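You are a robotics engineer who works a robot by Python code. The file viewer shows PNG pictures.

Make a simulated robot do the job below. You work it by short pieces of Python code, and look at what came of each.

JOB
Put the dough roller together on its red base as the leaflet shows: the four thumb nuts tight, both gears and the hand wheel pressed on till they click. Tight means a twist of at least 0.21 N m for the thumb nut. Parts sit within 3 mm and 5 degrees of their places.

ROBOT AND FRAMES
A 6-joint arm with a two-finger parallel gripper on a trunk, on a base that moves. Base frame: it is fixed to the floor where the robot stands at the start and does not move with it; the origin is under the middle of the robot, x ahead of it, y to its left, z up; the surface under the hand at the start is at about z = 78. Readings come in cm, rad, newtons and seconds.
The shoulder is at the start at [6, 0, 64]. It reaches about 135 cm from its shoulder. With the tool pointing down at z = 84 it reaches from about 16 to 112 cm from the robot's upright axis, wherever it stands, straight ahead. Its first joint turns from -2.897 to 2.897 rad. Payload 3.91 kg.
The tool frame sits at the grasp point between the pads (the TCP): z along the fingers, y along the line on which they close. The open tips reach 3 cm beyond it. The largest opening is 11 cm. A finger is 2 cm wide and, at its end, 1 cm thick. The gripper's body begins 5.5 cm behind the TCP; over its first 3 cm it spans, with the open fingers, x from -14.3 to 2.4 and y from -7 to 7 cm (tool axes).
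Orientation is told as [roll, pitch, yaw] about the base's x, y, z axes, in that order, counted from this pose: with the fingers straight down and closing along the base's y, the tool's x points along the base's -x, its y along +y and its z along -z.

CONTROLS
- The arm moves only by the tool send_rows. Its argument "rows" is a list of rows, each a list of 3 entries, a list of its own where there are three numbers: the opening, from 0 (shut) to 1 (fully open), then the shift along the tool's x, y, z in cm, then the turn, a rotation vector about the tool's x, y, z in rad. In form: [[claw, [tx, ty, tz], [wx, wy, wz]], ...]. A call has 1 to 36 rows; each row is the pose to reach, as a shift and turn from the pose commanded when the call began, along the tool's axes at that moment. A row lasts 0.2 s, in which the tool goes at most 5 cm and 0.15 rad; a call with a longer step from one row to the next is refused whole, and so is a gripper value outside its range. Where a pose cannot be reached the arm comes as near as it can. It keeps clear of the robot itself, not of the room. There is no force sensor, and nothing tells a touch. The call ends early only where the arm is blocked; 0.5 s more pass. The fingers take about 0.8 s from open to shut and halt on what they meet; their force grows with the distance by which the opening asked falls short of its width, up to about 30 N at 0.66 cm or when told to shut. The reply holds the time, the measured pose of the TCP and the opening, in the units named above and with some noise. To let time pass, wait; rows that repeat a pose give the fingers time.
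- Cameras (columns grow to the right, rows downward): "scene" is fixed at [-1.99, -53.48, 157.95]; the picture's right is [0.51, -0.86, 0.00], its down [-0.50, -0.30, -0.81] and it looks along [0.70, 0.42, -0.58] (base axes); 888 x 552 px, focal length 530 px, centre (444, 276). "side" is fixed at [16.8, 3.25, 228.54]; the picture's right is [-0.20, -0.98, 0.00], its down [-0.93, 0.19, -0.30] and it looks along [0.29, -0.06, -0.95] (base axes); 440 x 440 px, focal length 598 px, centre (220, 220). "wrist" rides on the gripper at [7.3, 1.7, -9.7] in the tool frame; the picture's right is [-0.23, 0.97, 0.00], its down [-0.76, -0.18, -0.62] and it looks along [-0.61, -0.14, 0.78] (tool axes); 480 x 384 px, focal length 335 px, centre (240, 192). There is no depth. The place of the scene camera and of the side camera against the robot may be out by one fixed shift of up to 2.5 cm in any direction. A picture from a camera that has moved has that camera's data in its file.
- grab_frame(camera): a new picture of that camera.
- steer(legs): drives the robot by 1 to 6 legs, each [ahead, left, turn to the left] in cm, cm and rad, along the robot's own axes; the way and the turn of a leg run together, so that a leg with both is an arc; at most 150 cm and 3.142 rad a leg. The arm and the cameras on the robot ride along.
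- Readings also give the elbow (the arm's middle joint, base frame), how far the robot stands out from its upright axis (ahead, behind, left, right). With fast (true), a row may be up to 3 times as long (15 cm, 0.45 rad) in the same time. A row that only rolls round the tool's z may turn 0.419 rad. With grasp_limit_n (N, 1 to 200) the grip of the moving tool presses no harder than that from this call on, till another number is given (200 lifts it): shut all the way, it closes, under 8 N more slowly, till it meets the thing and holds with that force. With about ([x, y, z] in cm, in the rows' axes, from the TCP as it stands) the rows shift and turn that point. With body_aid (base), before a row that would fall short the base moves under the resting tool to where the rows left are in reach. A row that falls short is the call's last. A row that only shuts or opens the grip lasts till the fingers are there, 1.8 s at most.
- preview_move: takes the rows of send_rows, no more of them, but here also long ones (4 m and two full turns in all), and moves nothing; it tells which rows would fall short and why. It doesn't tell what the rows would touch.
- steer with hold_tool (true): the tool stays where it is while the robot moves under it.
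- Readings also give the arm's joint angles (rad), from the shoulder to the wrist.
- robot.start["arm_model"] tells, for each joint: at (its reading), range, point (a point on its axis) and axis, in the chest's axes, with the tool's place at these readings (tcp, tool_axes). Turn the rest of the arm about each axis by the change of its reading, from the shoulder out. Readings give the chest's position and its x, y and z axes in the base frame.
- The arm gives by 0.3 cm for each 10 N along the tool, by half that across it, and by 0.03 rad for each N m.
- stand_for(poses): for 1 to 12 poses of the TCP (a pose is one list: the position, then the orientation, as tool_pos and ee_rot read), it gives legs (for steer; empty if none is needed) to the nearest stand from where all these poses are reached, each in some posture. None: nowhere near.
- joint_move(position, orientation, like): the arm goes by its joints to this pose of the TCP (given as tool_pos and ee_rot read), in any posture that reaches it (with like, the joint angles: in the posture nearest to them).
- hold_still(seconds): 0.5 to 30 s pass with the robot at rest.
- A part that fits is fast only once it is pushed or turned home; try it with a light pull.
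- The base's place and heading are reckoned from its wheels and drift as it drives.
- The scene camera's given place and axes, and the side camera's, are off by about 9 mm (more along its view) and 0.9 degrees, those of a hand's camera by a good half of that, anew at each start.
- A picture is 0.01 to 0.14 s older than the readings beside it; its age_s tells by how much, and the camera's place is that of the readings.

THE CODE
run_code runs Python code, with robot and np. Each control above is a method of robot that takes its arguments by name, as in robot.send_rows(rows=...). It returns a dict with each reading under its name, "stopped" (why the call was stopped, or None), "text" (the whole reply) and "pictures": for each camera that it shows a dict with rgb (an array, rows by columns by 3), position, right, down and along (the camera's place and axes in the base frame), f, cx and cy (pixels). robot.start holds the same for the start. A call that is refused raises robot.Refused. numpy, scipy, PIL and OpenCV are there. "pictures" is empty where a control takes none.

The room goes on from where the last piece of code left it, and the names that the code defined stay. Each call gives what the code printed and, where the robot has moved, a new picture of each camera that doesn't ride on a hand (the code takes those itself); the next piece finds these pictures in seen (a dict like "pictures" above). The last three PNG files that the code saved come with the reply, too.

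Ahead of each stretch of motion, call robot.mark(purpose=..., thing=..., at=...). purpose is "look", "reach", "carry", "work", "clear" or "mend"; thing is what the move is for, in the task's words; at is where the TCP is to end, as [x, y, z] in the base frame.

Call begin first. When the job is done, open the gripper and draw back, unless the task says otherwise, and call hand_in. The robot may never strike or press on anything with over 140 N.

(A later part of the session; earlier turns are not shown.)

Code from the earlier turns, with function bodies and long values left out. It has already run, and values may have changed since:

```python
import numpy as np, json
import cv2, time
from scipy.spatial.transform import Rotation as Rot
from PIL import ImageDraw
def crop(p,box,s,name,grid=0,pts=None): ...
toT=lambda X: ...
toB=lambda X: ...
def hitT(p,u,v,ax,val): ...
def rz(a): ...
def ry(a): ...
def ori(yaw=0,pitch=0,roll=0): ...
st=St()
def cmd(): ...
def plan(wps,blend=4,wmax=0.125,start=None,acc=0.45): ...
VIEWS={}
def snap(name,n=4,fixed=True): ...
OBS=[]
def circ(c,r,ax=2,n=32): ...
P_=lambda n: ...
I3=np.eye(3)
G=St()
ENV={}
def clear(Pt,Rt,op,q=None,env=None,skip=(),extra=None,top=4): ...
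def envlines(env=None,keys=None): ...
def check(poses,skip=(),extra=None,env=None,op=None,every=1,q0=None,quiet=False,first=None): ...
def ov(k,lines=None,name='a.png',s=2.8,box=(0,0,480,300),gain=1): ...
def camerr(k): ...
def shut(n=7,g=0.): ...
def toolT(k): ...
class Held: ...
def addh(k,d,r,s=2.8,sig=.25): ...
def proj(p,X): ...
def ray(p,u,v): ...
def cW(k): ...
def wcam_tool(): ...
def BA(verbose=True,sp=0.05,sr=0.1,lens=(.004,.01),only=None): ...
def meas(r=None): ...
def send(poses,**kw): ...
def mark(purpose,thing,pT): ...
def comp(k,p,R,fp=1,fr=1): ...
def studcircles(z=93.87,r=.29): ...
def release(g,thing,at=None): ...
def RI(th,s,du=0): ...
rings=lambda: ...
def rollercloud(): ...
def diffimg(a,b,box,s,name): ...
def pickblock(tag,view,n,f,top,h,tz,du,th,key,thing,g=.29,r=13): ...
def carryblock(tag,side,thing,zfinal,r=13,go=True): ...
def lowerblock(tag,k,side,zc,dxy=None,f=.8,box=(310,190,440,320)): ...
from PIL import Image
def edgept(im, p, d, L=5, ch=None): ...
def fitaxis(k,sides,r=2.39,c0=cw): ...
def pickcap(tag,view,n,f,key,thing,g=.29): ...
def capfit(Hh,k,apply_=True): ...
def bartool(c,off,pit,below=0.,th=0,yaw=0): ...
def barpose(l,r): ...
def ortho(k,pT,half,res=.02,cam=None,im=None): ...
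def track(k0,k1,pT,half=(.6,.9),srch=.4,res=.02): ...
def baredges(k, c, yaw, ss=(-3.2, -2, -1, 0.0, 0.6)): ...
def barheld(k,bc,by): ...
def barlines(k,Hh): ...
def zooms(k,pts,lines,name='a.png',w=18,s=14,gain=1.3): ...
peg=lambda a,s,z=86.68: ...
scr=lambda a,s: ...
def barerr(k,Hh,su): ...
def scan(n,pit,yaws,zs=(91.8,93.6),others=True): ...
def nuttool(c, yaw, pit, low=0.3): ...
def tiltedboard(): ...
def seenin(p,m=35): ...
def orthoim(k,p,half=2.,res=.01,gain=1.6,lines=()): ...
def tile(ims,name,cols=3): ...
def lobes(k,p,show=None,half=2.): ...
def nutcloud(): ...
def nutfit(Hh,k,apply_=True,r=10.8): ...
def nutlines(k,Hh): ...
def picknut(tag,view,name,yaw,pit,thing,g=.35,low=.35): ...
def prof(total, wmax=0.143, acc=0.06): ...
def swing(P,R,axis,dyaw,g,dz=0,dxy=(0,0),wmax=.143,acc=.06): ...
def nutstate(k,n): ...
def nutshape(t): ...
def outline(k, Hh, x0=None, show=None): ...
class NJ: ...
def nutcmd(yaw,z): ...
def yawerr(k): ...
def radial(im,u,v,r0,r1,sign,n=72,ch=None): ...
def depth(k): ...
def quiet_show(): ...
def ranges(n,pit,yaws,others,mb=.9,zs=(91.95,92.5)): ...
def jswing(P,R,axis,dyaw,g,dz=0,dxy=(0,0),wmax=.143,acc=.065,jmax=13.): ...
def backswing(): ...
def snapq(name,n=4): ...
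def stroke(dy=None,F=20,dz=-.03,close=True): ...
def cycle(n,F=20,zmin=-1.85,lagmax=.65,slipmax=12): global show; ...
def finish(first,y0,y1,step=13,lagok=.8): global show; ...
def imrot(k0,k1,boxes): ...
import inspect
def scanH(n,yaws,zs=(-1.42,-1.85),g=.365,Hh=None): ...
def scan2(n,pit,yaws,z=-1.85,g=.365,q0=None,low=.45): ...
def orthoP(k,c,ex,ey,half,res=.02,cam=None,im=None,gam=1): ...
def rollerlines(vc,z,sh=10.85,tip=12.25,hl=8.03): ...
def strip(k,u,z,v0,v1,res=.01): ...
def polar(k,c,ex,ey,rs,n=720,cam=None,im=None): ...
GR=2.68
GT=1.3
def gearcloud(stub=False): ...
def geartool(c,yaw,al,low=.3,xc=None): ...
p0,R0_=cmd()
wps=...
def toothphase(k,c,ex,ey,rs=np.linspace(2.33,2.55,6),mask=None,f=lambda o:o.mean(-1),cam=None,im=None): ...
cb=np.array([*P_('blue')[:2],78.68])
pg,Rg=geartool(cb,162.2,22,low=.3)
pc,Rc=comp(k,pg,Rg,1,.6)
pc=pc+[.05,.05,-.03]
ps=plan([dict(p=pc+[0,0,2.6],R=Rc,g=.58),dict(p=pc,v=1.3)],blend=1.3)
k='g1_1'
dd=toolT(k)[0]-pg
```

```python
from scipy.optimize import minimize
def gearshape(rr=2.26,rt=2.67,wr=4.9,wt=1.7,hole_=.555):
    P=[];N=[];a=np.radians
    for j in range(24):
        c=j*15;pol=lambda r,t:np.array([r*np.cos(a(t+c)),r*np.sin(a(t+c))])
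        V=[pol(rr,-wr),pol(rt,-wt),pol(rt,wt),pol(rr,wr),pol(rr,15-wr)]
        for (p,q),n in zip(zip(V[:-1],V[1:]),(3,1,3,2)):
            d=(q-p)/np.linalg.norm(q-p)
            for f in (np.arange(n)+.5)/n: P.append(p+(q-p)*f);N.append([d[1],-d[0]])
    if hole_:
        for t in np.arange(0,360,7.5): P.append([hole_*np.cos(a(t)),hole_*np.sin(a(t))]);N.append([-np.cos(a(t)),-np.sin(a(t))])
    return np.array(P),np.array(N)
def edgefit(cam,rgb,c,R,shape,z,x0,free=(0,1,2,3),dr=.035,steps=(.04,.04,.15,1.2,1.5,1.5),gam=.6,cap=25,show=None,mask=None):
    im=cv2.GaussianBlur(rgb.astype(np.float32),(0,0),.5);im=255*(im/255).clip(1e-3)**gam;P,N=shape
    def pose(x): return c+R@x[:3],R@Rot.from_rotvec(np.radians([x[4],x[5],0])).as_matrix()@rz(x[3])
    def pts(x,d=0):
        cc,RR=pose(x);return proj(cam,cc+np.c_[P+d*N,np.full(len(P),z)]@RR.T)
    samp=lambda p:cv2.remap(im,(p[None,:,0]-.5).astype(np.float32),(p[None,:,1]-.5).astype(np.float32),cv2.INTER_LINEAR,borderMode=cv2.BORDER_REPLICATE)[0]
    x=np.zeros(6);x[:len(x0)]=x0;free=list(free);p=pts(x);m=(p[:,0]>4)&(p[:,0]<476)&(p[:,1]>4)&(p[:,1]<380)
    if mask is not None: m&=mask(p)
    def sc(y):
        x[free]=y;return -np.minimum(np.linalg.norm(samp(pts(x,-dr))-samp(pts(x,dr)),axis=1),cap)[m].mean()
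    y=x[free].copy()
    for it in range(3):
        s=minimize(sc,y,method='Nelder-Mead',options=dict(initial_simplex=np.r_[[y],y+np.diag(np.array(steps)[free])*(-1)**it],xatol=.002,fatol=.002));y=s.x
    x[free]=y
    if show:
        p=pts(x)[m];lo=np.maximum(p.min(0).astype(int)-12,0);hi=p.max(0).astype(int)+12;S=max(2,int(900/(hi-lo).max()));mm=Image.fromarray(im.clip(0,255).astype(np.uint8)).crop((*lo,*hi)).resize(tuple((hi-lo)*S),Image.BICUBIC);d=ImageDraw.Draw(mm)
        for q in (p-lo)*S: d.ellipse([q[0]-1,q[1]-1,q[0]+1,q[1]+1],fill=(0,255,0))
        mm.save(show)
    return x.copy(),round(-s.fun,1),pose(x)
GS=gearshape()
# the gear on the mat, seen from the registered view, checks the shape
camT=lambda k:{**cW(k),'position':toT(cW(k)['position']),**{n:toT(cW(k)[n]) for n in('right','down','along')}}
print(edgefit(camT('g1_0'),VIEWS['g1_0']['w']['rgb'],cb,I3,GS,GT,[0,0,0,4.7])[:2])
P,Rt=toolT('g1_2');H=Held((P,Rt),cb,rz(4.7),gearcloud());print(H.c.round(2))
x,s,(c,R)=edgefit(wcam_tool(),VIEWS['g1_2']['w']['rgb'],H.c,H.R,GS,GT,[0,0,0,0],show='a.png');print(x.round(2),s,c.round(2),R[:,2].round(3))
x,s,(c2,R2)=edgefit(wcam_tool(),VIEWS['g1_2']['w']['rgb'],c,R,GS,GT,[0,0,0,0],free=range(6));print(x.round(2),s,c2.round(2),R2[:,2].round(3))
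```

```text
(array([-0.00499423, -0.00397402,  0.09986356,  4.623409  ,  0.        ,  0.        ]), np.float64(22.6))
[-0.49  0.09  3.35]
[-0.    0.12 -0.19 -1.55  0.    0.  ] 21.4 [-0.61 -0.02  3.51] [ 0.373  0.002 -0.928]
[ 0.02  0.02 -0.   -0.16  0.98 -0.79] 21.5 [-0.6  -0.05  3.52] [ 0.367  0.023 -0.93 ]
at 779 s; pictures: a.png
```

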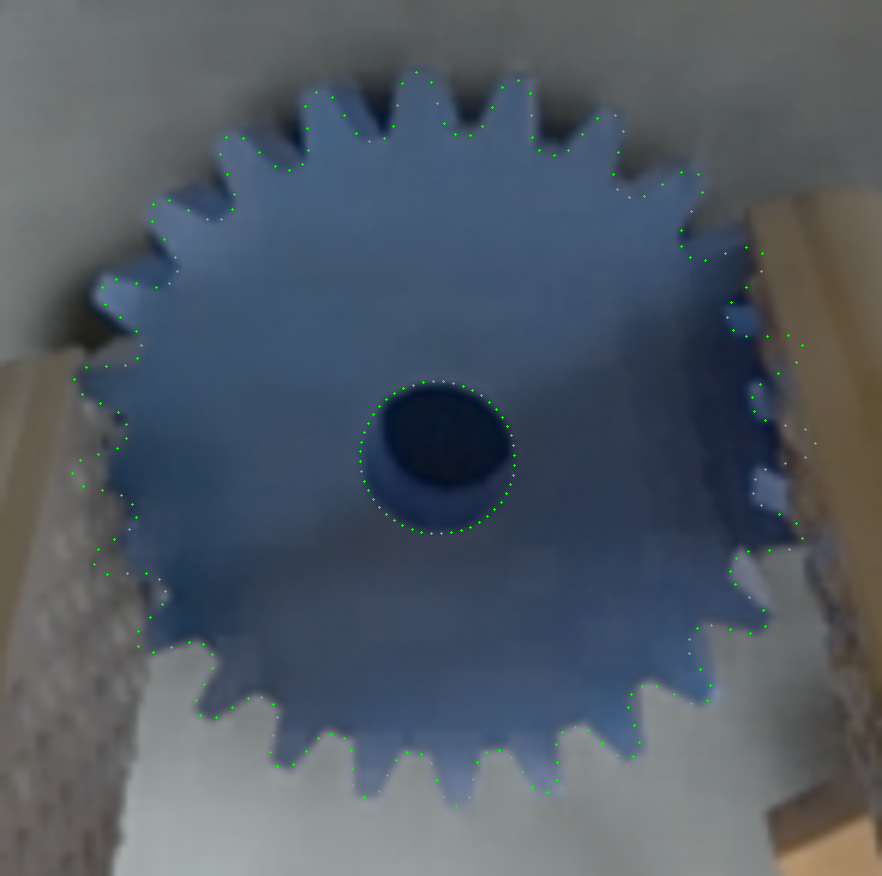

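```python
H.c=np.array([-.61,0,3.55]);H.R=R.copy()
def slerp(Ra,Rb,f): return Ra@Rot.from_rotvec(Rot.from_matrix(Ra.T@Rb).as_rotvec()*f).as_matrix()
def axialR(Hh,rho):
    # tool orientation that points the held part's z along -v, the copper side up and rolled rho toward the robot
    n=Hh.R[:,2];up=np.array([-1.,0,0]);up=up-n*(up@n);up/=np.linalg.norm(up);A=np.stack([up,np.cross(n,up),n],1)
    nw=np.array([0,-1.,0]);uw=ry(-rho)@[0,0,1.];B=np.stack([uw,np.cross(nw,uw),nw],1);return B@A.T
Rh=axialR(H,6);print(Rh.round(2),(ry(-6)@ori(90,68)).round(2))
SU=np.array([G.cu,G.cv,89.72]);SL=np.array([G.cu,G.cv,84.85])
ph=SU+[.25,-13.05,0]-Rh@H.c
p0,R0_=cmd()
wps=[dict(p=p0+[-.5,0,5],R=R0_),dict(p=[72.5,0,89.5],R=slerp(R0_,Rh,.5)),dict(p=ph+[-.3,-7,.3],R=Rh),dict(p=ph+[0,-2,0]),dict(p=ph,v=1.3)]
ps=[(p0,R0_,0.)]+plan(wps,blend=5);check(ps,extra=H.cloud,op=4.7,skip=('blue',))
```

```text
[[ 0.1  -0.99  0.04]
 [-0.37 -0.    0.93]
 [-0.92 -0.1  -0.37]] [[ 0.1  -0.99  0.04]
 [-0.37  0.    0.93]
 [-0.92 -0.1  -0.37]]
21 rows; q end [  -6.   13.    0.  106.   79.   62. -119.] max step [3. 1. 0. 2. 7. 5. 3.] 
   [(-0.24, 'mat', 'held', 0), (-0.02, 'shelf', 'wrist', 12), (0.44, 'table', 'held', 0), (0.75, 'whiteB', 'held', 20), (0.82, 'board2', 'held', 2), (1.27, 'leaflet', 'wrist', 12), (1.38, 'black', 'held', 0), (1.89, 'board1', 'copper', 0), (1.94, 'steelB', 'held', 20)]
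at 779 s; pictures: none, as the robot has not moved
```

```python
wps=[dict(p=p0+[0,0,5],R=R0_),dict(p=[69,0,88.5],R=slerp(R0_,Rh,.5)),dict(p=ph+[-2.5,-9,-.3],R=slerp(R0_,Rh,.95)),dict(p=ph+[0,-2.5,0],R=Rh),dict(p=ph,v=1.3)]
ps=[(p0,R0_,0.)]+plan(wps,blend=5);check(ps,extra=H.cloud,op=4.7,skip=('blue',))
print([x for x in sorted([(clear(p,R,4.7,None,{k:ENV[k] for k in('shelf','leaflet','trails','rails','mat')},top=1)[0]) for p,R,g in ps[3:]])][:4])
```

```text
21 rows; q end [  -6.   13.    0.  106.   79.   62. -119.] max step [2. 2. 0. 2. 6. 5. 2.] 
   [(-0.24, 'mat', 'held', 0), (0.44, 'table', 'held', 0), (0.75, 'whiteB', 'held', 20), (0.97, 'board2', 'held', 2), (1.37, 'black', 'held', 1), (1.82, 'shelf', 'copper', 19), (1.89, 'board1', 'copper', 0), (1.94, 'steelB', 'held', 20), (2.13, 'rails', 'tip', 0)]
[(1.82, 'shelf', 'copper'), (1.82, 'shelf', 'copper'), (1.87, 'shelf', 'copper'), (2.64, 'shelf', 'copper')]
at 779 s; pictures: none, as the robot has not moved
```

```python
mark('carry','blue gear',ph+[0,2.3,0]);send(ps,grasp_limit_n=200);ENV.pop('blue',None)
k='g1_3';snap(k,6);camerr(k)
x,s,(c,R)=edgefit(wcam_tool(),VIEWS[k]['w']['rgb'],H.c,H.R,GS,GT,[0,0,0,0],free=range(6),show='b.png');print(x.round(2),s,c.round(2),R[:,2].round(3))
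c,R=H.world(k);print('gear by cam',(c-SU).round(2),R[:,2].round(3))
shl=lambda:[toB(circ(SU+[0,-12.04,0],.38,1)),toB(circ(SL+[0,-12.37,0],.38,1)),toB(circ(SL+[0,-11.03,0],.65,1))]
ov(k,shl()+envlines(keys=['redR','whiteR','brassR'])+studcircles(),'a.png',gain=1.3)
```

```text
t 784.7 stop None | meas T [75.75 23.94 90.6 ] err [-0.03 -0.31  0.12] roterr [-0.13  0.26  0.28] open 4.65 q [-0.101, 0.218, 0.0, 1.855, 1.381, 1.084, -2.068]
g1_3 cam-cmd [-0.12 -0.1   0.04] [-0.13  0.2   0.4 ]
[-0.02  0.04 -0.01  0.27  0.66  0.86] 22.9 [-0.65 -0.03  3.55] [ 0.39   0.008 -0.921]
gear by cam [  0.1  -13.15   0.03] [ 0.007 -1.     0.002]
at 785 s; pictures: scene, side, b.png, a.png
```

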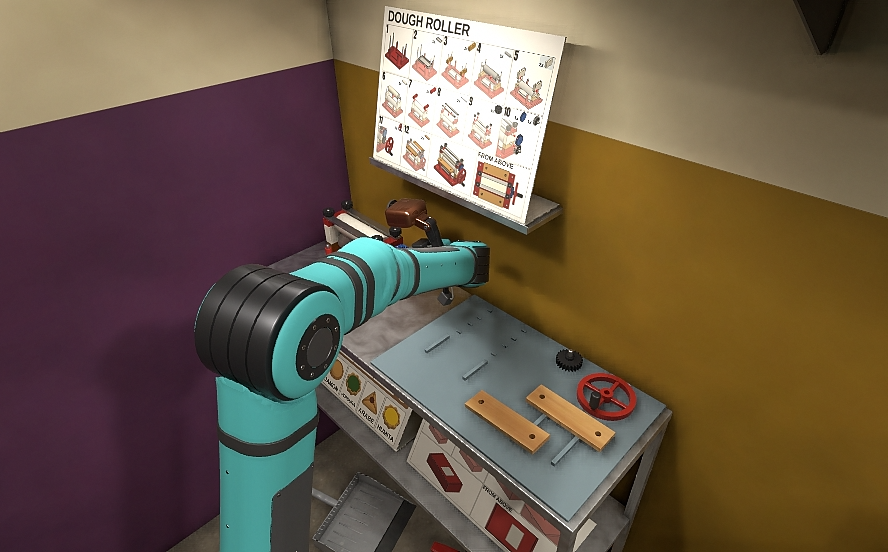

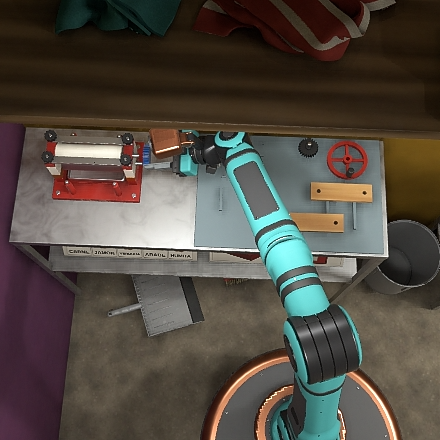

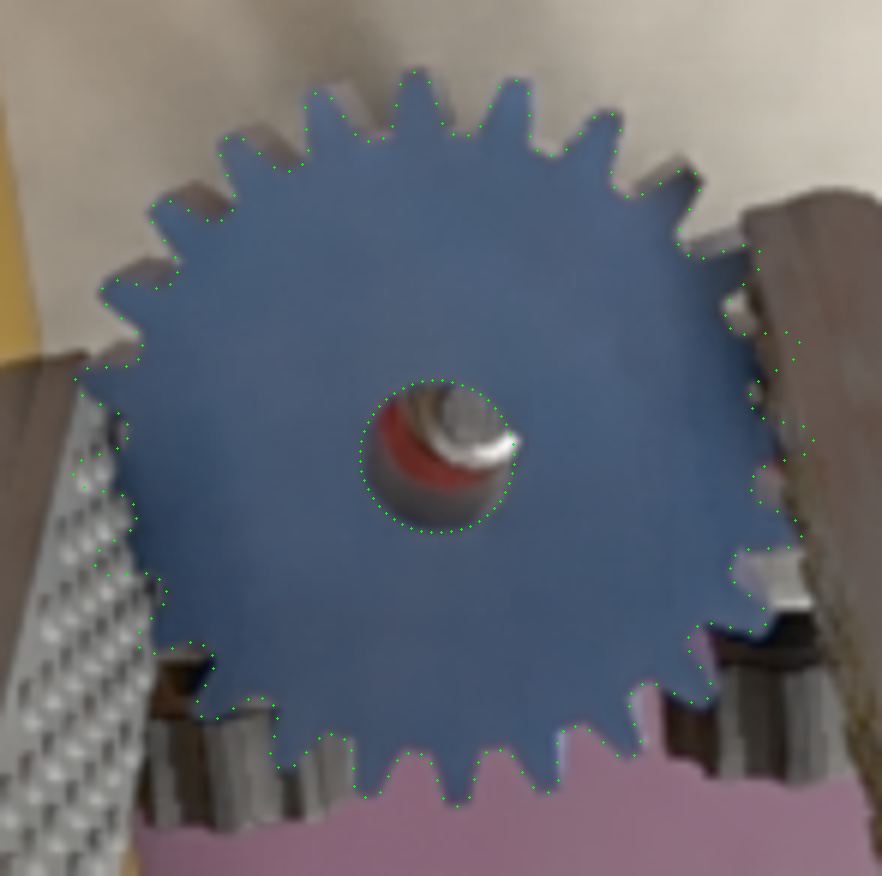

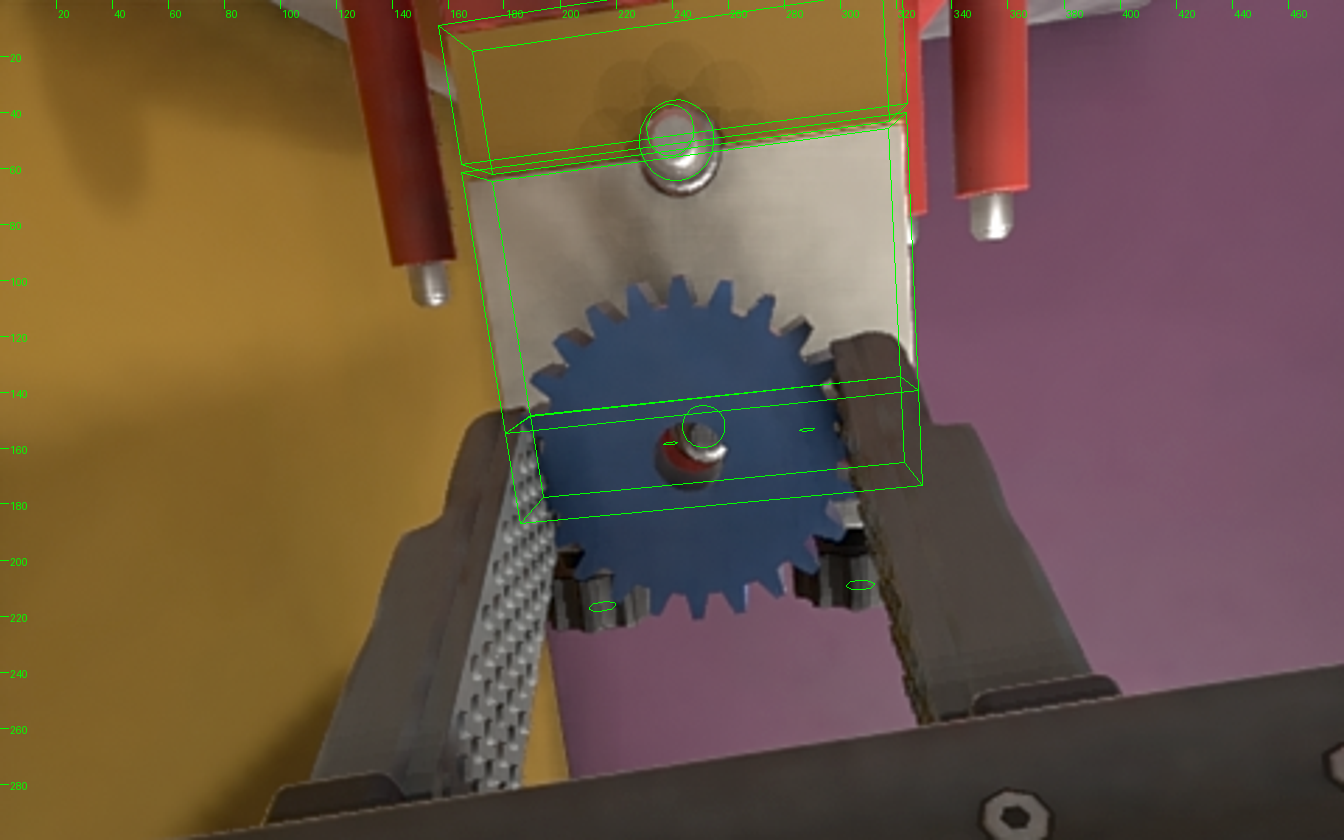

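```python
k='g1_3'
zooms(k,[SU+[0,-12.04,.15],SL+[0,-12.37,.2],P_('pFR'),P_('pNR')],[],'a.png',w=18,s=12,gain=1.1)
```

```text
[75.6  28.78 89.87] [251.65 155.33] (233, 137)
[75.6  28.45 85.05] [239.95  51.38] (221, 33)
[82.2  34.78 86.67] [152.15 101.95] (134, 83)
[68.99 34.82 86.67] [355.51  76.93] (337, 58)
at 785 s; pictures: a.png
```

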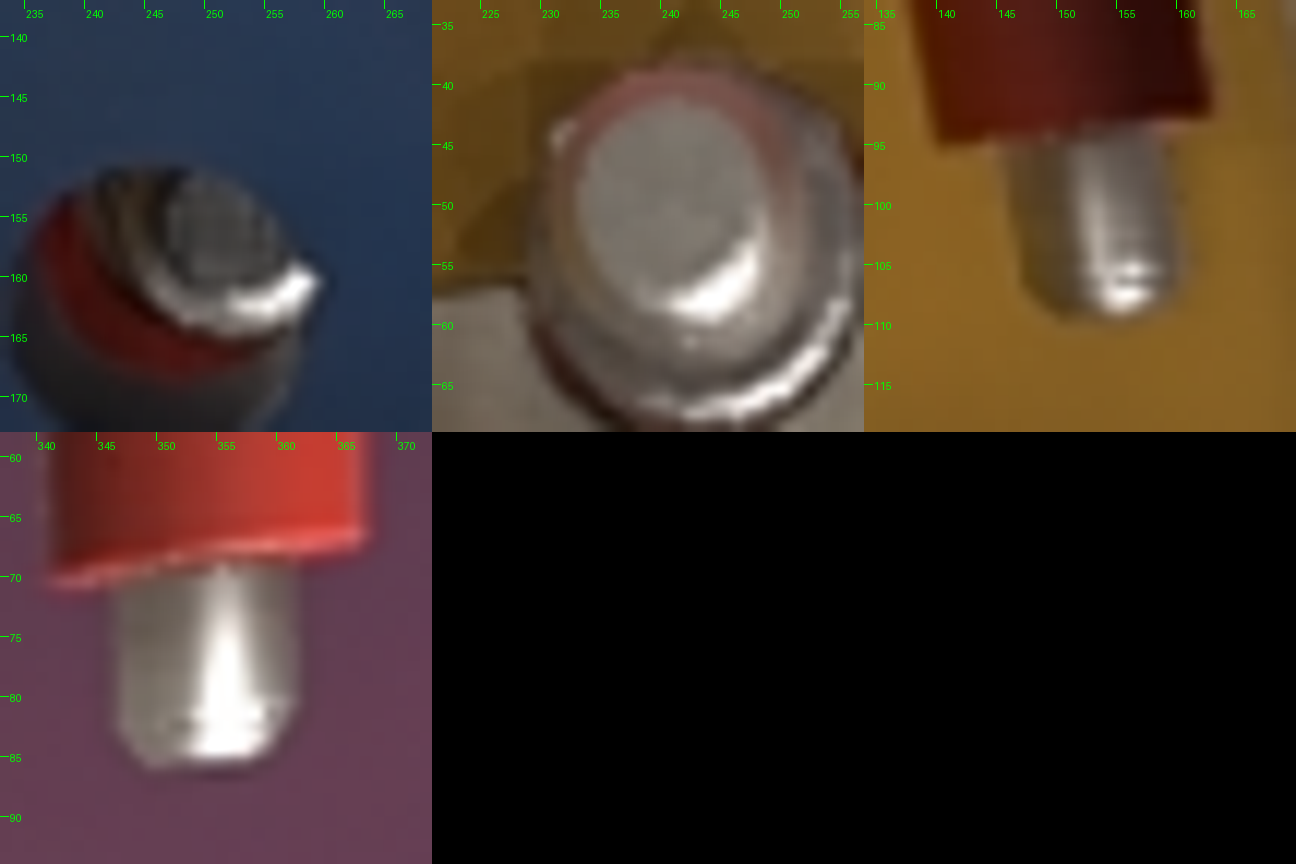

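```python
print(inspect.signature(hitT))
def hitP(cam,u,v,axis,val):
    o=toT(cam['position']);d=toT(ray(cam,u,v)) if np.ndim(ray(cam,u,v))==1 else None
    return o+d*(val-o[axis])/d[axis]
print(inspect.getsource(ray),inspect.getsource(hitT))
x,s,(c1,R1)=edgefit(wcam_tool(),VIEWS[k]['w']['rgb'],H.c,H.R,GS,GT,[0,0,0,0]);print(x.round(2),c1.round(2))
tu=hitP(cW(k),252.4,154.9,1,G.cv-12.04);tl=hitP(cW(k),240.7,50.0,1,G.cv-12.37);print('tips',(tu-SU).round(2),(tl-SL).round(2),'spacing',(tu-tl).round(2))
P,Rt=toolT(k)
for cc,RR in((H.c,H.R),(c1,R1)):
    cw,Rw=P+Rt@cc,Rt@RR;a=cw+Rw[:,2]*((tu[1]-cw[1])/Rw[1,2]);print('tip - axis',(tu-a).round(2),'face',(cw-SU).round(2))
for n,px in(('pFR',(154,109.2)),('pNR',(354.3,85.5)),('pNR',(354,68.3))): print(n,hitP(cW(k),*px,1,P_(n)[1]).round(2))
```

```text
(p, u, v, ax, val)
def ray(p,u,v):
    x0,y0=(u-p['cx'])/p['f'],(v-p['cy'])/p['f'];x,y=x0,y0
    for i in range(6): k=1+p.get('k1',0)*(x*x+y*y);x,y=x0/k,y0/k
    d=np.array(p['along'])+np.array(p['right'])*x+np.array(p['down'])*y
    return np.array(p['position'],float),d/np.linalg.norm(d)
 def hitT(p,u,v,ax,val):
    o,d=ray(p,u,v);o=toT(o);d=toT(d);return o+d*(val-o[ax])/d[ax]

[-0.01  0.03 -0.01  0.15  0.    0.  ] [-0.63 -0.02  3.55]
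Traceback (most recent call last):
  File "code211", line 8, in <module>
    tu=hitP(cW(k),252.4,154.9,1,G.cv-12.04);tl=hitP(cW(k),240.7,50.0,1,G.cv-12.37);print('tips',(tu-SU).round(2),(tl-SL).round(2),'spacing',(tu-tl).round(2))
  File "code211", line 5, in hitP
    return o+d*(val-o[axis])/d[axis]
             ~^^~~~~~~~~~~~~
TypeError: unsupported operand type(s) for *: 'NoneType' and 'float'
at 785 s; pictures: none, as the robot has not moved
```

```python
hitP=hitT
tu=hitP(cW(k),252.4,154.9,1,G.cv-12.04);tl=hitP(cW(k),240.7,50.0,1,G.cv-12.37);print('tips',(tu-SU).round(2),(tl-SL).round(2),'spacing',(tu-tl).round(2))
P,Rt=toolT(k)
for cc,RR in((H.c,H.R),(c1,R1)):
    cw,Rw=P+Rt@cc,Rt@RR;a=cw+Rw[:,2]*((tu[1]-cw[1])/Rw[1,2]);print('tip - axis',(tu-a).round(2),'face',(cw-SU).round(2))
for n,px in(('pFR',(154,109.2)),('pNR',(354.3,85.5)),('pNR',(354,68.3))): print(n,hitP(cW(k),*px,1,P_(n)[1]).round(2))
```

```text
tips [ -0.04 -12.04   0.13] [ -0.04 -12.37   0.15] spacing [0.   0.33 4.86]
tip - axis [-0.13  0.    0.11] face [  0.1  -13.15   0.03]
tip - axis [-0.16  0.    0.09] face [  0.12 -13.14   0.05]
pFR [82.16 34.78 87.15]
pNR [69.08 34.82 87.18]
pNR [69.07 34.82 86.15]
at 785 s; pictures: none, as the robot has not moved
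```

```python
H.c=c1.copy();H.R=R1.copy()
p0,R0_=cmd();p1=p0+[-.15,.6,.09];p2=p0+[-.15,2.05,.09]
Rc=Rot.from_rotvec(np.radians([.1,0,-.35])).as_matrix()@R0_;d=R0_@H.c-Rc@H.c
ps=plan([dict(p=p1+d,R=Rc,v=.5),dict(p=p2+d,v=.45)],blend=.25);check(ps,extra=H.cloud,op=4.7)
mark('carry','blue gear',p2);send(ps)
def gstate(k,S,show=None,shape=None,z=None):
    snapq(k);x,s,(c,R)=edgefit(wcam_tool(),VIEWS[k]['w']['rgb'],H.c,H.R,shape or GS,GT if z is None else z,[0,0,0,0],free=range(6),show=show)
    P,Rt=toolT(k);Pm,Rm=meas();Pc,Rc=cmd();print(k,'in hand',x.round(2),s,'| face: cam',(P+Rt@H.c-S).round(2),'read',(Pm+Rm@H.c-S).round(2),'cmd',(Pc+Rc@H.c-S).round(2));return x
gstate('g1_4',SU,'b.png');ov('g1_4',shl()+envlines(keys=['whiteR']),'a.png',gain=1.3)
```

```text
5 rows; q end [  -8.   13.    0.  106.   80.   60. -118.] max step [1. 1. 0. 0. 1. 1. 0.] 
   [(-0.02, 'whiteB', 'held', 1), (0.32, 'nutFR', 'held', 4), (0.39, 'redR', 'held', 4), (0.39, 'tieN', 'held', 4), (0.39, 'whiteR', 'held', 4), (0.41, 'tieF', 'held', 4), (0.73, 'nutNR', 'held', 3), (1.79, 'shelf', 'copper', 0), (1.9, 'steelB', 'held', 0)]
t 786.2 stop None | meas T [75.53 26.12 90.7 ] err [-0.08 -0.18  0.14] roterr [-0.29  0.29 -0.  ] open 4.65 q [-0.133, 0.223, 0.0, 1.845, 1.393, 1.051, -2.053]
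g1_4 in hand [-0.01  0.02 -0.    0.12  0.59  0.76] 22.5 | face: cam [ -0.02 -10.95   0.17] read [  0.04 -11.18   0.23] cmd [  0.12 -10.99   0.11]
at 786 s; pictures: scene, side, b.png, a.png
```

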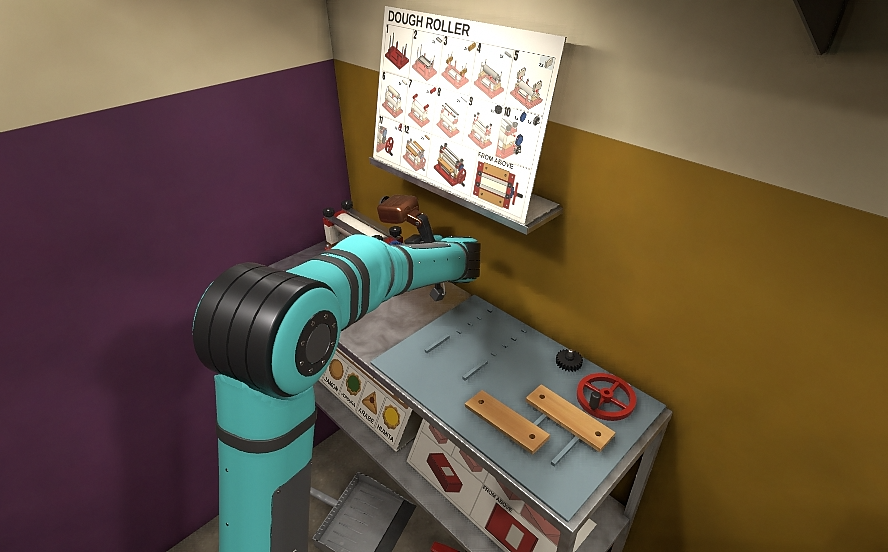

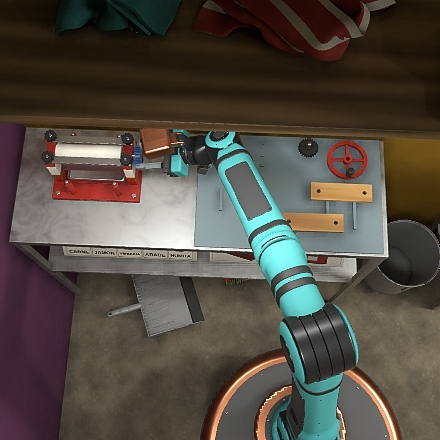

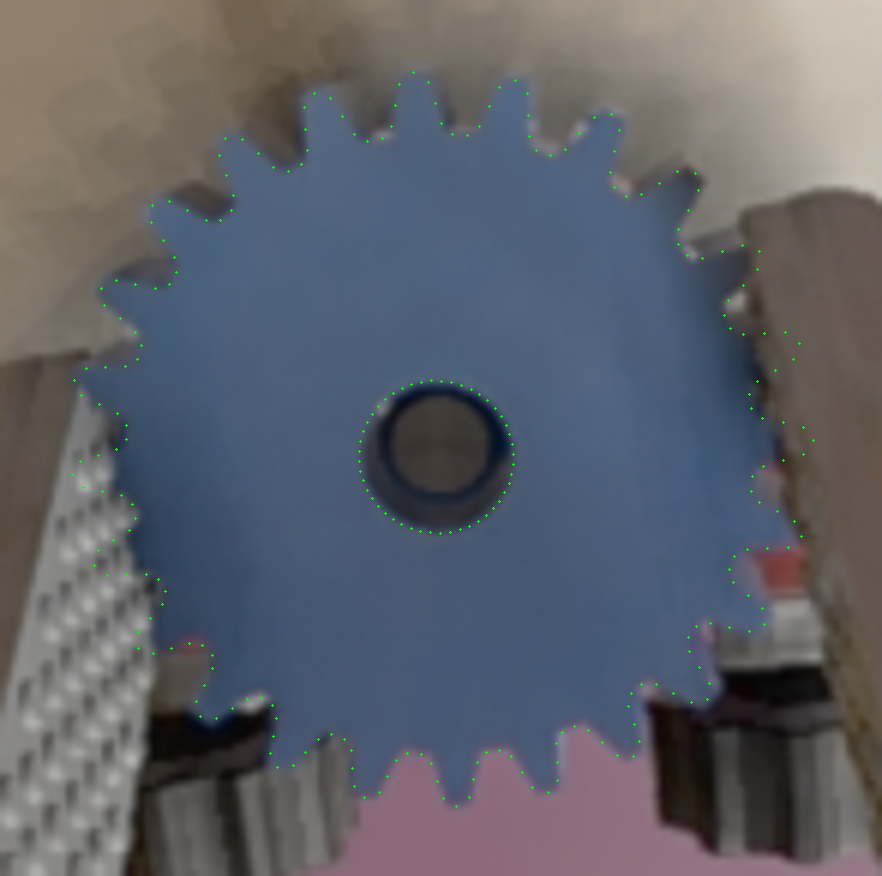

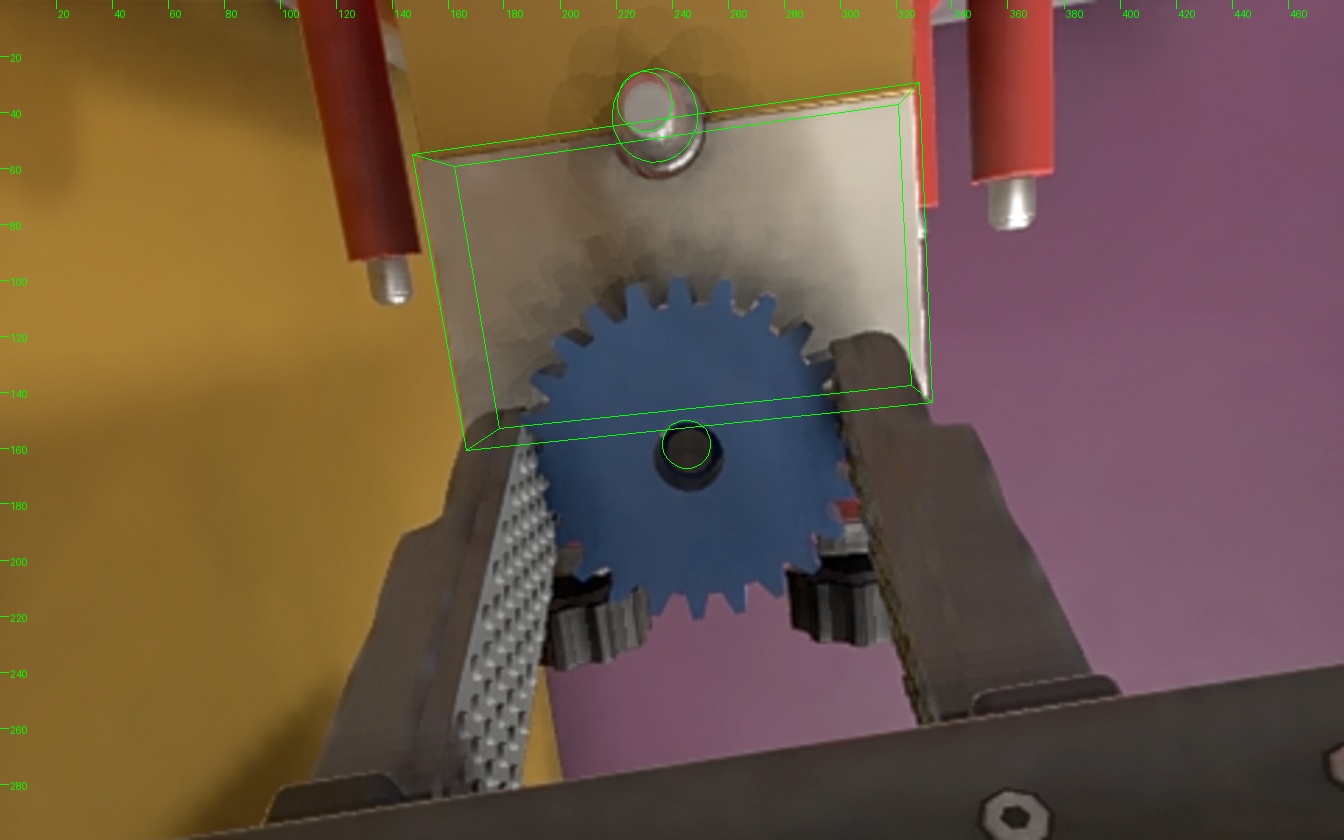

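```python
def tipdepth(k,z=GT):
    im=VIEWS[k]['w']['rgb'];x,s,(c,R)=edgefit(wcam_tool(),im,H.c,H.R,GS,GT,[0,0,0,0]);cam=wcam_tool();top=c+R[:,2]*z;t=proj(cam,top)
    a=radial(im,t[0],t[1]-1.5,6.5,10,-1);ds=np.linspace(-.4,.8,121);P=proj(cam,top-np.outer(ds,R[:,2]));i=np.linalg.norm(P-a[:2],axis=1).argmin();return round(ds[i],2),(a[:2]-P[i]).round(1),a[2].round(2)
print(tipdepth('g1_4'))
def push(dv,v=.25,thing='blue gear',purpose='work',d=(0,0)):
    p0,R0_=cmd();p1=p0+[d[0],dv,d[1]];mark(purpose,thing,p1);return send(plan([dict(p=p1,v=v)]))
push(.95);gstate('g1_5',SU,'b.png');print(tipdepth('g1_5'))
```

```text
(np.float64(0.47), array([-0.1, -0. ]), np.float64(7.98))
t 787.1 stop None | meas T [75.47 26.62 90.72] err [-0.14 -0.63  0.16] roterr [-0.28  0.23 -0.05] open 4.65 q [-0.141, 0.227, 0.0, 1.84, 1.395, 1.045, -2.051]
g1_5 in hand [ 0.    0.01 -0.01  0.03  0.53 -0.06] 22.3 | face: cam [ -0.01 -10.44   0.2 ] read [ -0.01 -10.68   0.25] cmd [  0.12 -10.04   0.11]
(np.float64(0.09), array([0.1, 0. ]), np.float64(8.41))
at 787 s; pictures: scene, side, b.png
```

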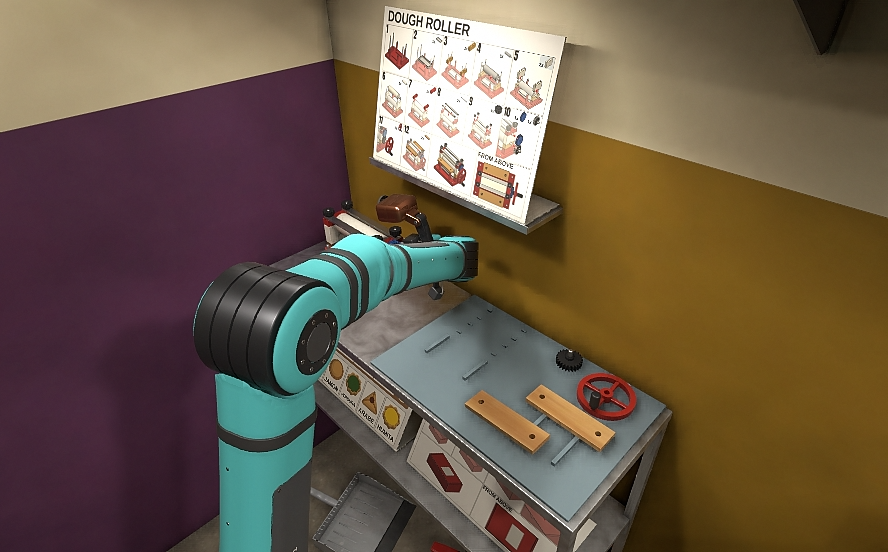

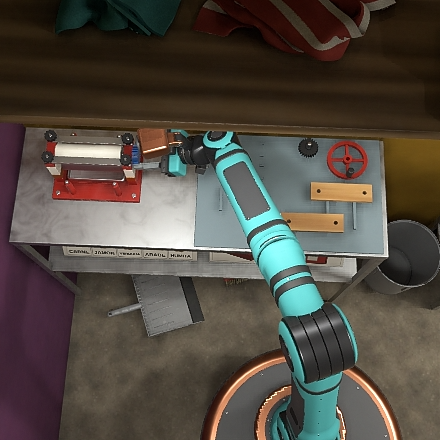

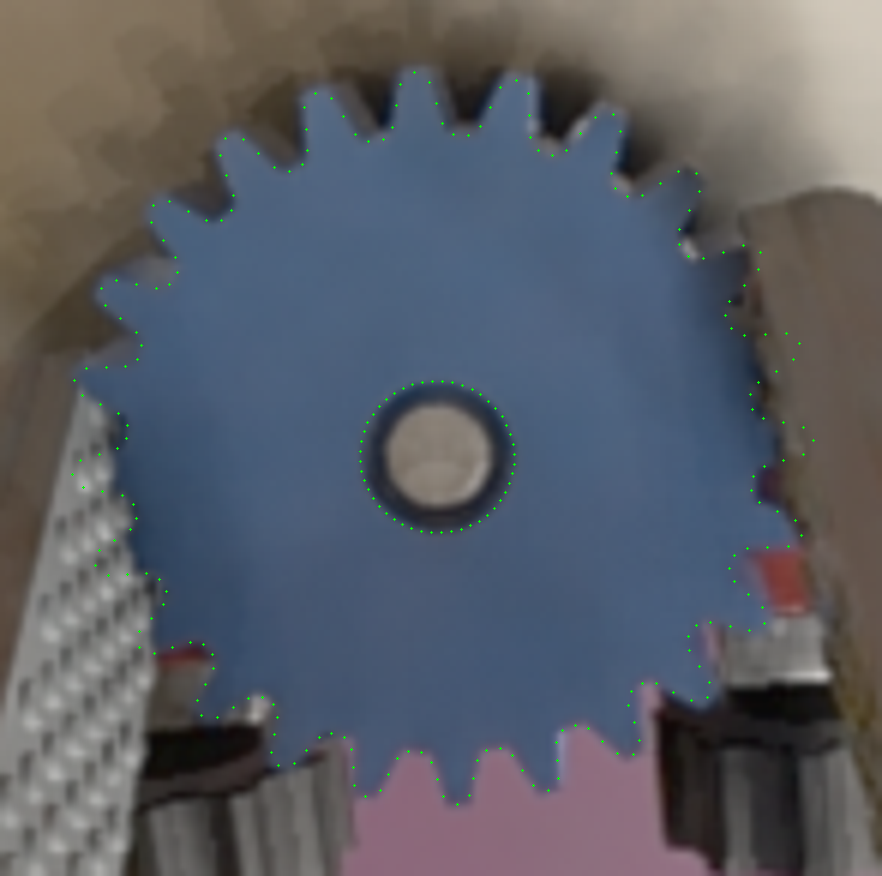

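```python
push(.45);gstate('g1_6',SU,'a.png');print(tipdepth('g1_6'))
```

```text
t 787.7 stop None | meas T [75.51 26.63 90.74] err [-0.1  -1.07  0.18] roterr [-0.3   0.31  0.11] open 4.65 q [-0.141, 0.229, 0.0, 1.838, 1.393, 1.045, -2.047]
g1_6 in hand [ 0.    0.01 -0.01 -0.02  0.46  0.04] 22.4 | face: cam [  0.03 -10.5    0.33] read [  0.02 -10.67   0.27] cmd [ 0.12 -9.59  0.11]
(np.float64(0.09), array([0.1, 0. ]), np.float64(8.42))
at 788 s; pictures: scene, side, a.png
```

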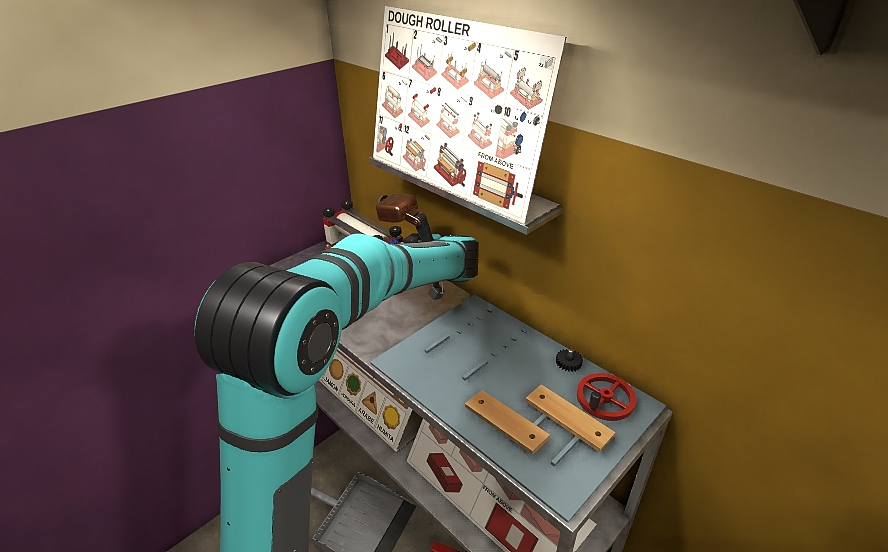

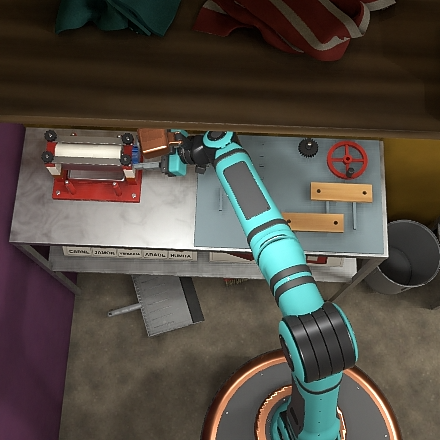

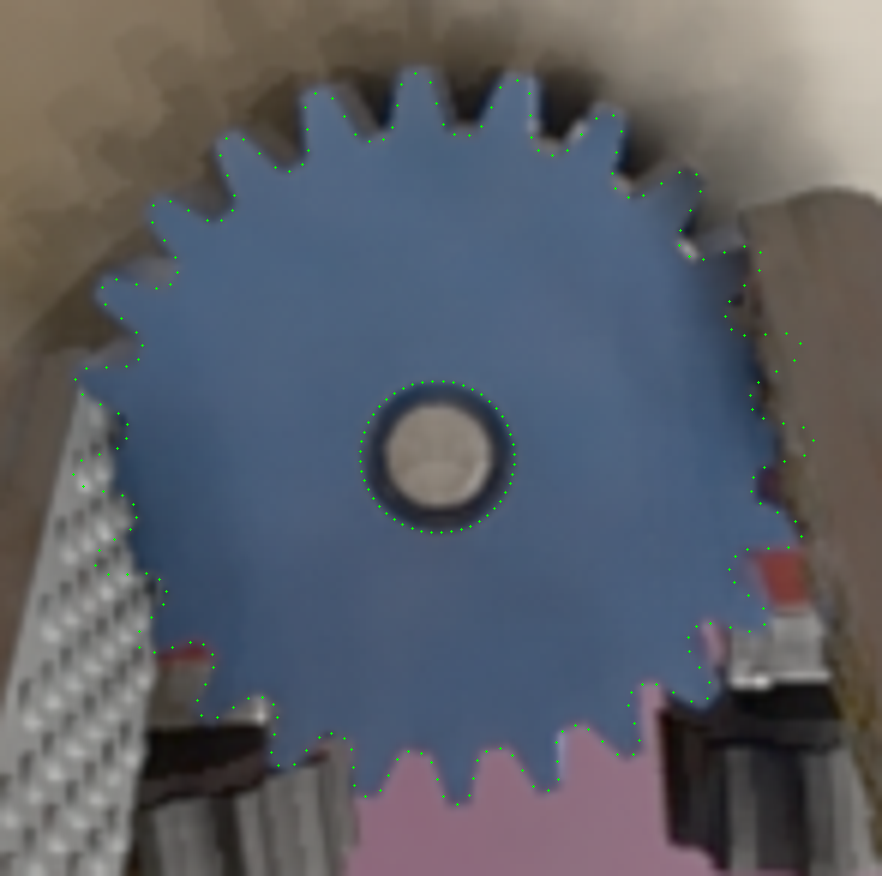

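```python
push(-1.55,v=.45);gstate('g1_7',SU,'a.png');print(tipdepth('g1_7'))
```

```text
t 789.0 stop None | meas T [75.54 26.28 90.71] err [-0.07  0.13  0.15] roterr [-0.11  0.25 -0.04] open 4.65 q [-0.133, 0.223, 0.0, 1.847, 1.396, 1.049, -2.054]
g1_7 in hand [-0.01  0.01  0.01  0.11  0.77  0.61] 22.1 | face: cam [  0.06 -10.94   0.33] read [  0.05 -11.01   0.25] cmd [  0.12 -11.14   0.11]
(np.float64(0.07), array([0.2, 0.1]), np.float64(8.41))
at 789 s; pictures: scene, side, a.png
```

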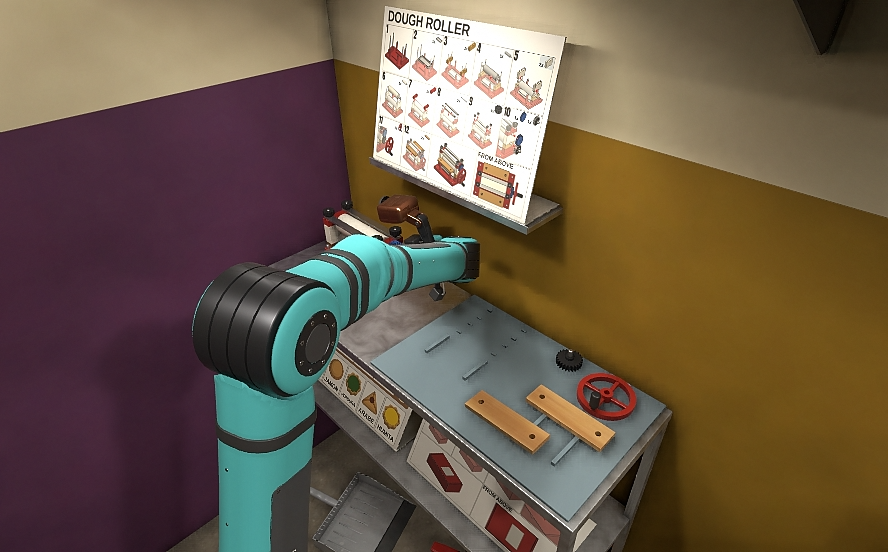

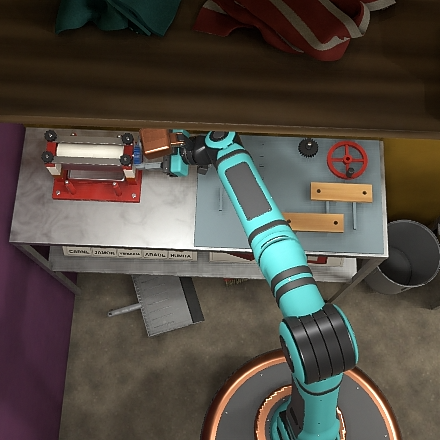

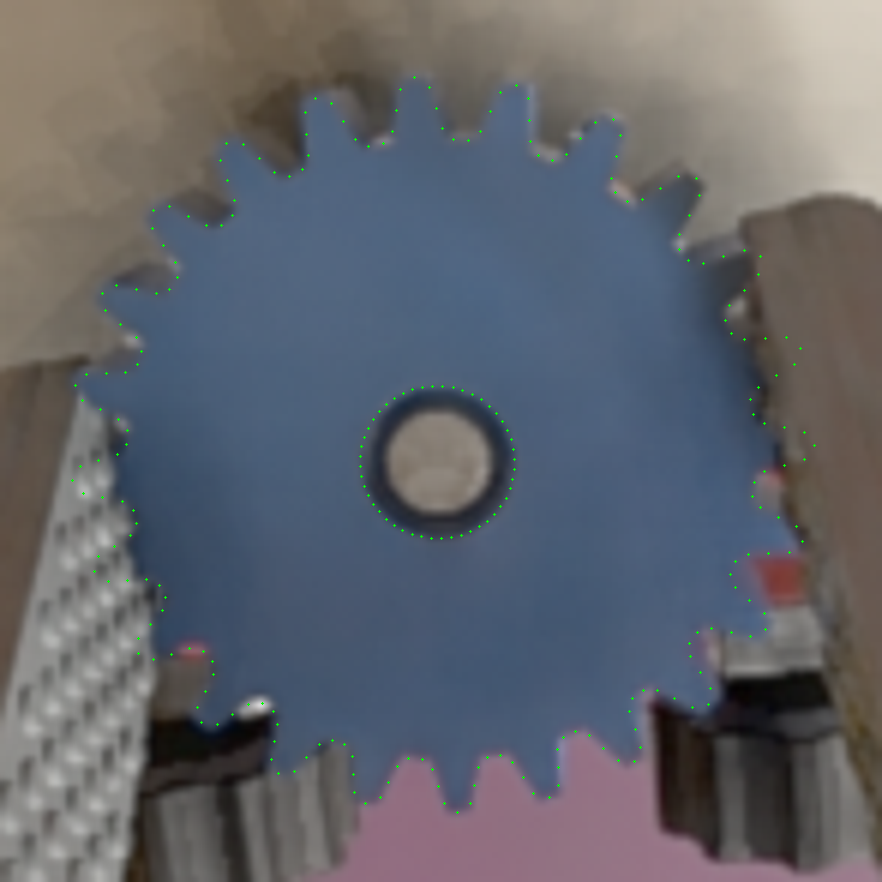

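```python
Hblue=H
# register the two close views on the blue gear's fitted pose and the mat's cleats
for k in('g1_1','g1_2'):
    obs={}
    for p in [(80.9,-4.3,78.95),(78.6,-4.3,78.95),(73.76,-15.61,80.3),(82.2,-14.0,80.0),(77.5,-21.3,79.7)]:
        try:
            uv,d,sc=track('g1_0',k,np.array(p),half=(.6,.6));print(k,p,d.round(2),round(sc,2),uv.round(1))
        except Exception as e: print(e)
GSk=gearshape(hole_=0)
ck=np.array([84.05,-15.1,78.68])
best=max((edgefit(camT('g1_0'),VIEWS['g1_0']['w']['rgb'],ck,I3,GSk,GT,[0,0,.05,ph_]) +(ph_,) for ph_ in(0,4,8,12)),key=lambda r:r[1]);print(best[0].round(2),best[1],best[2][0].round(2))
x=edgefit(camT('g1_0'),VIEWS['g1_0']['w']['rgb'],ck,I3,GSk,GT,best[0][:4],show='a.png')
ck=np.array([*x[2][0][:2],78.68]);phk=x[0][3]
L=[circ(ck+[0,0,z],r) for z,r in((1.3,1.0),(1.6,1.0),(1.6,.5),(3.4,.38))]
ov('g1_0',[toB(l) for l in L],'b.png',gain=1.8,box=(150,0,230,80),s=11)
```

```text
g1_1 (80.9, -4.3, 78.95) [-0.02  0.14] 0.96 [ 28.7 200.8]
g1_1 (78.6, -4.3, 78.95) [-0.06 -0.06] 0.9 [ 60.4 236.7]
g1_1 (73.76, -15.61, 80.3) [-0.08  0.08] 0.75 [300.7 228.9]
g1_1 (82.2, -14.0, 80.0) [-0.16  0.02] 0.79 [168.9  73.8]
g1_1 (77.5, -21.3, 79.7) [-0.4   0.22] 0.88 [385.   91.4]
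g1_2 (80.9, -4.3, 78.95) [-0.02 -0.12] 0.95 [ 28.7 200.6]
g1_2 (78.6, -4.3, 78.95) [-0.08 -0.38] 0.9 [ 61.6 236.7]
g1_2 (73.76, -15.61, 80.3) [-0.02 -0.16] 0.71 [302.2 228.4]
g1_2 (82.2, -14.0, 80.0) [-0.16 -0.18] 0.79 [169.4  73.1]
g1_2 (77.5, -21.3, 79.7) [-0.4  -0.02] 0.89 [388.5  90.6]
[-0.02 -0.02  0.09  4.83  0.    0.  ] 20.3 [ 84.03 -15.12  78.77]
at 789 s; pictures: a.png, b.png
```

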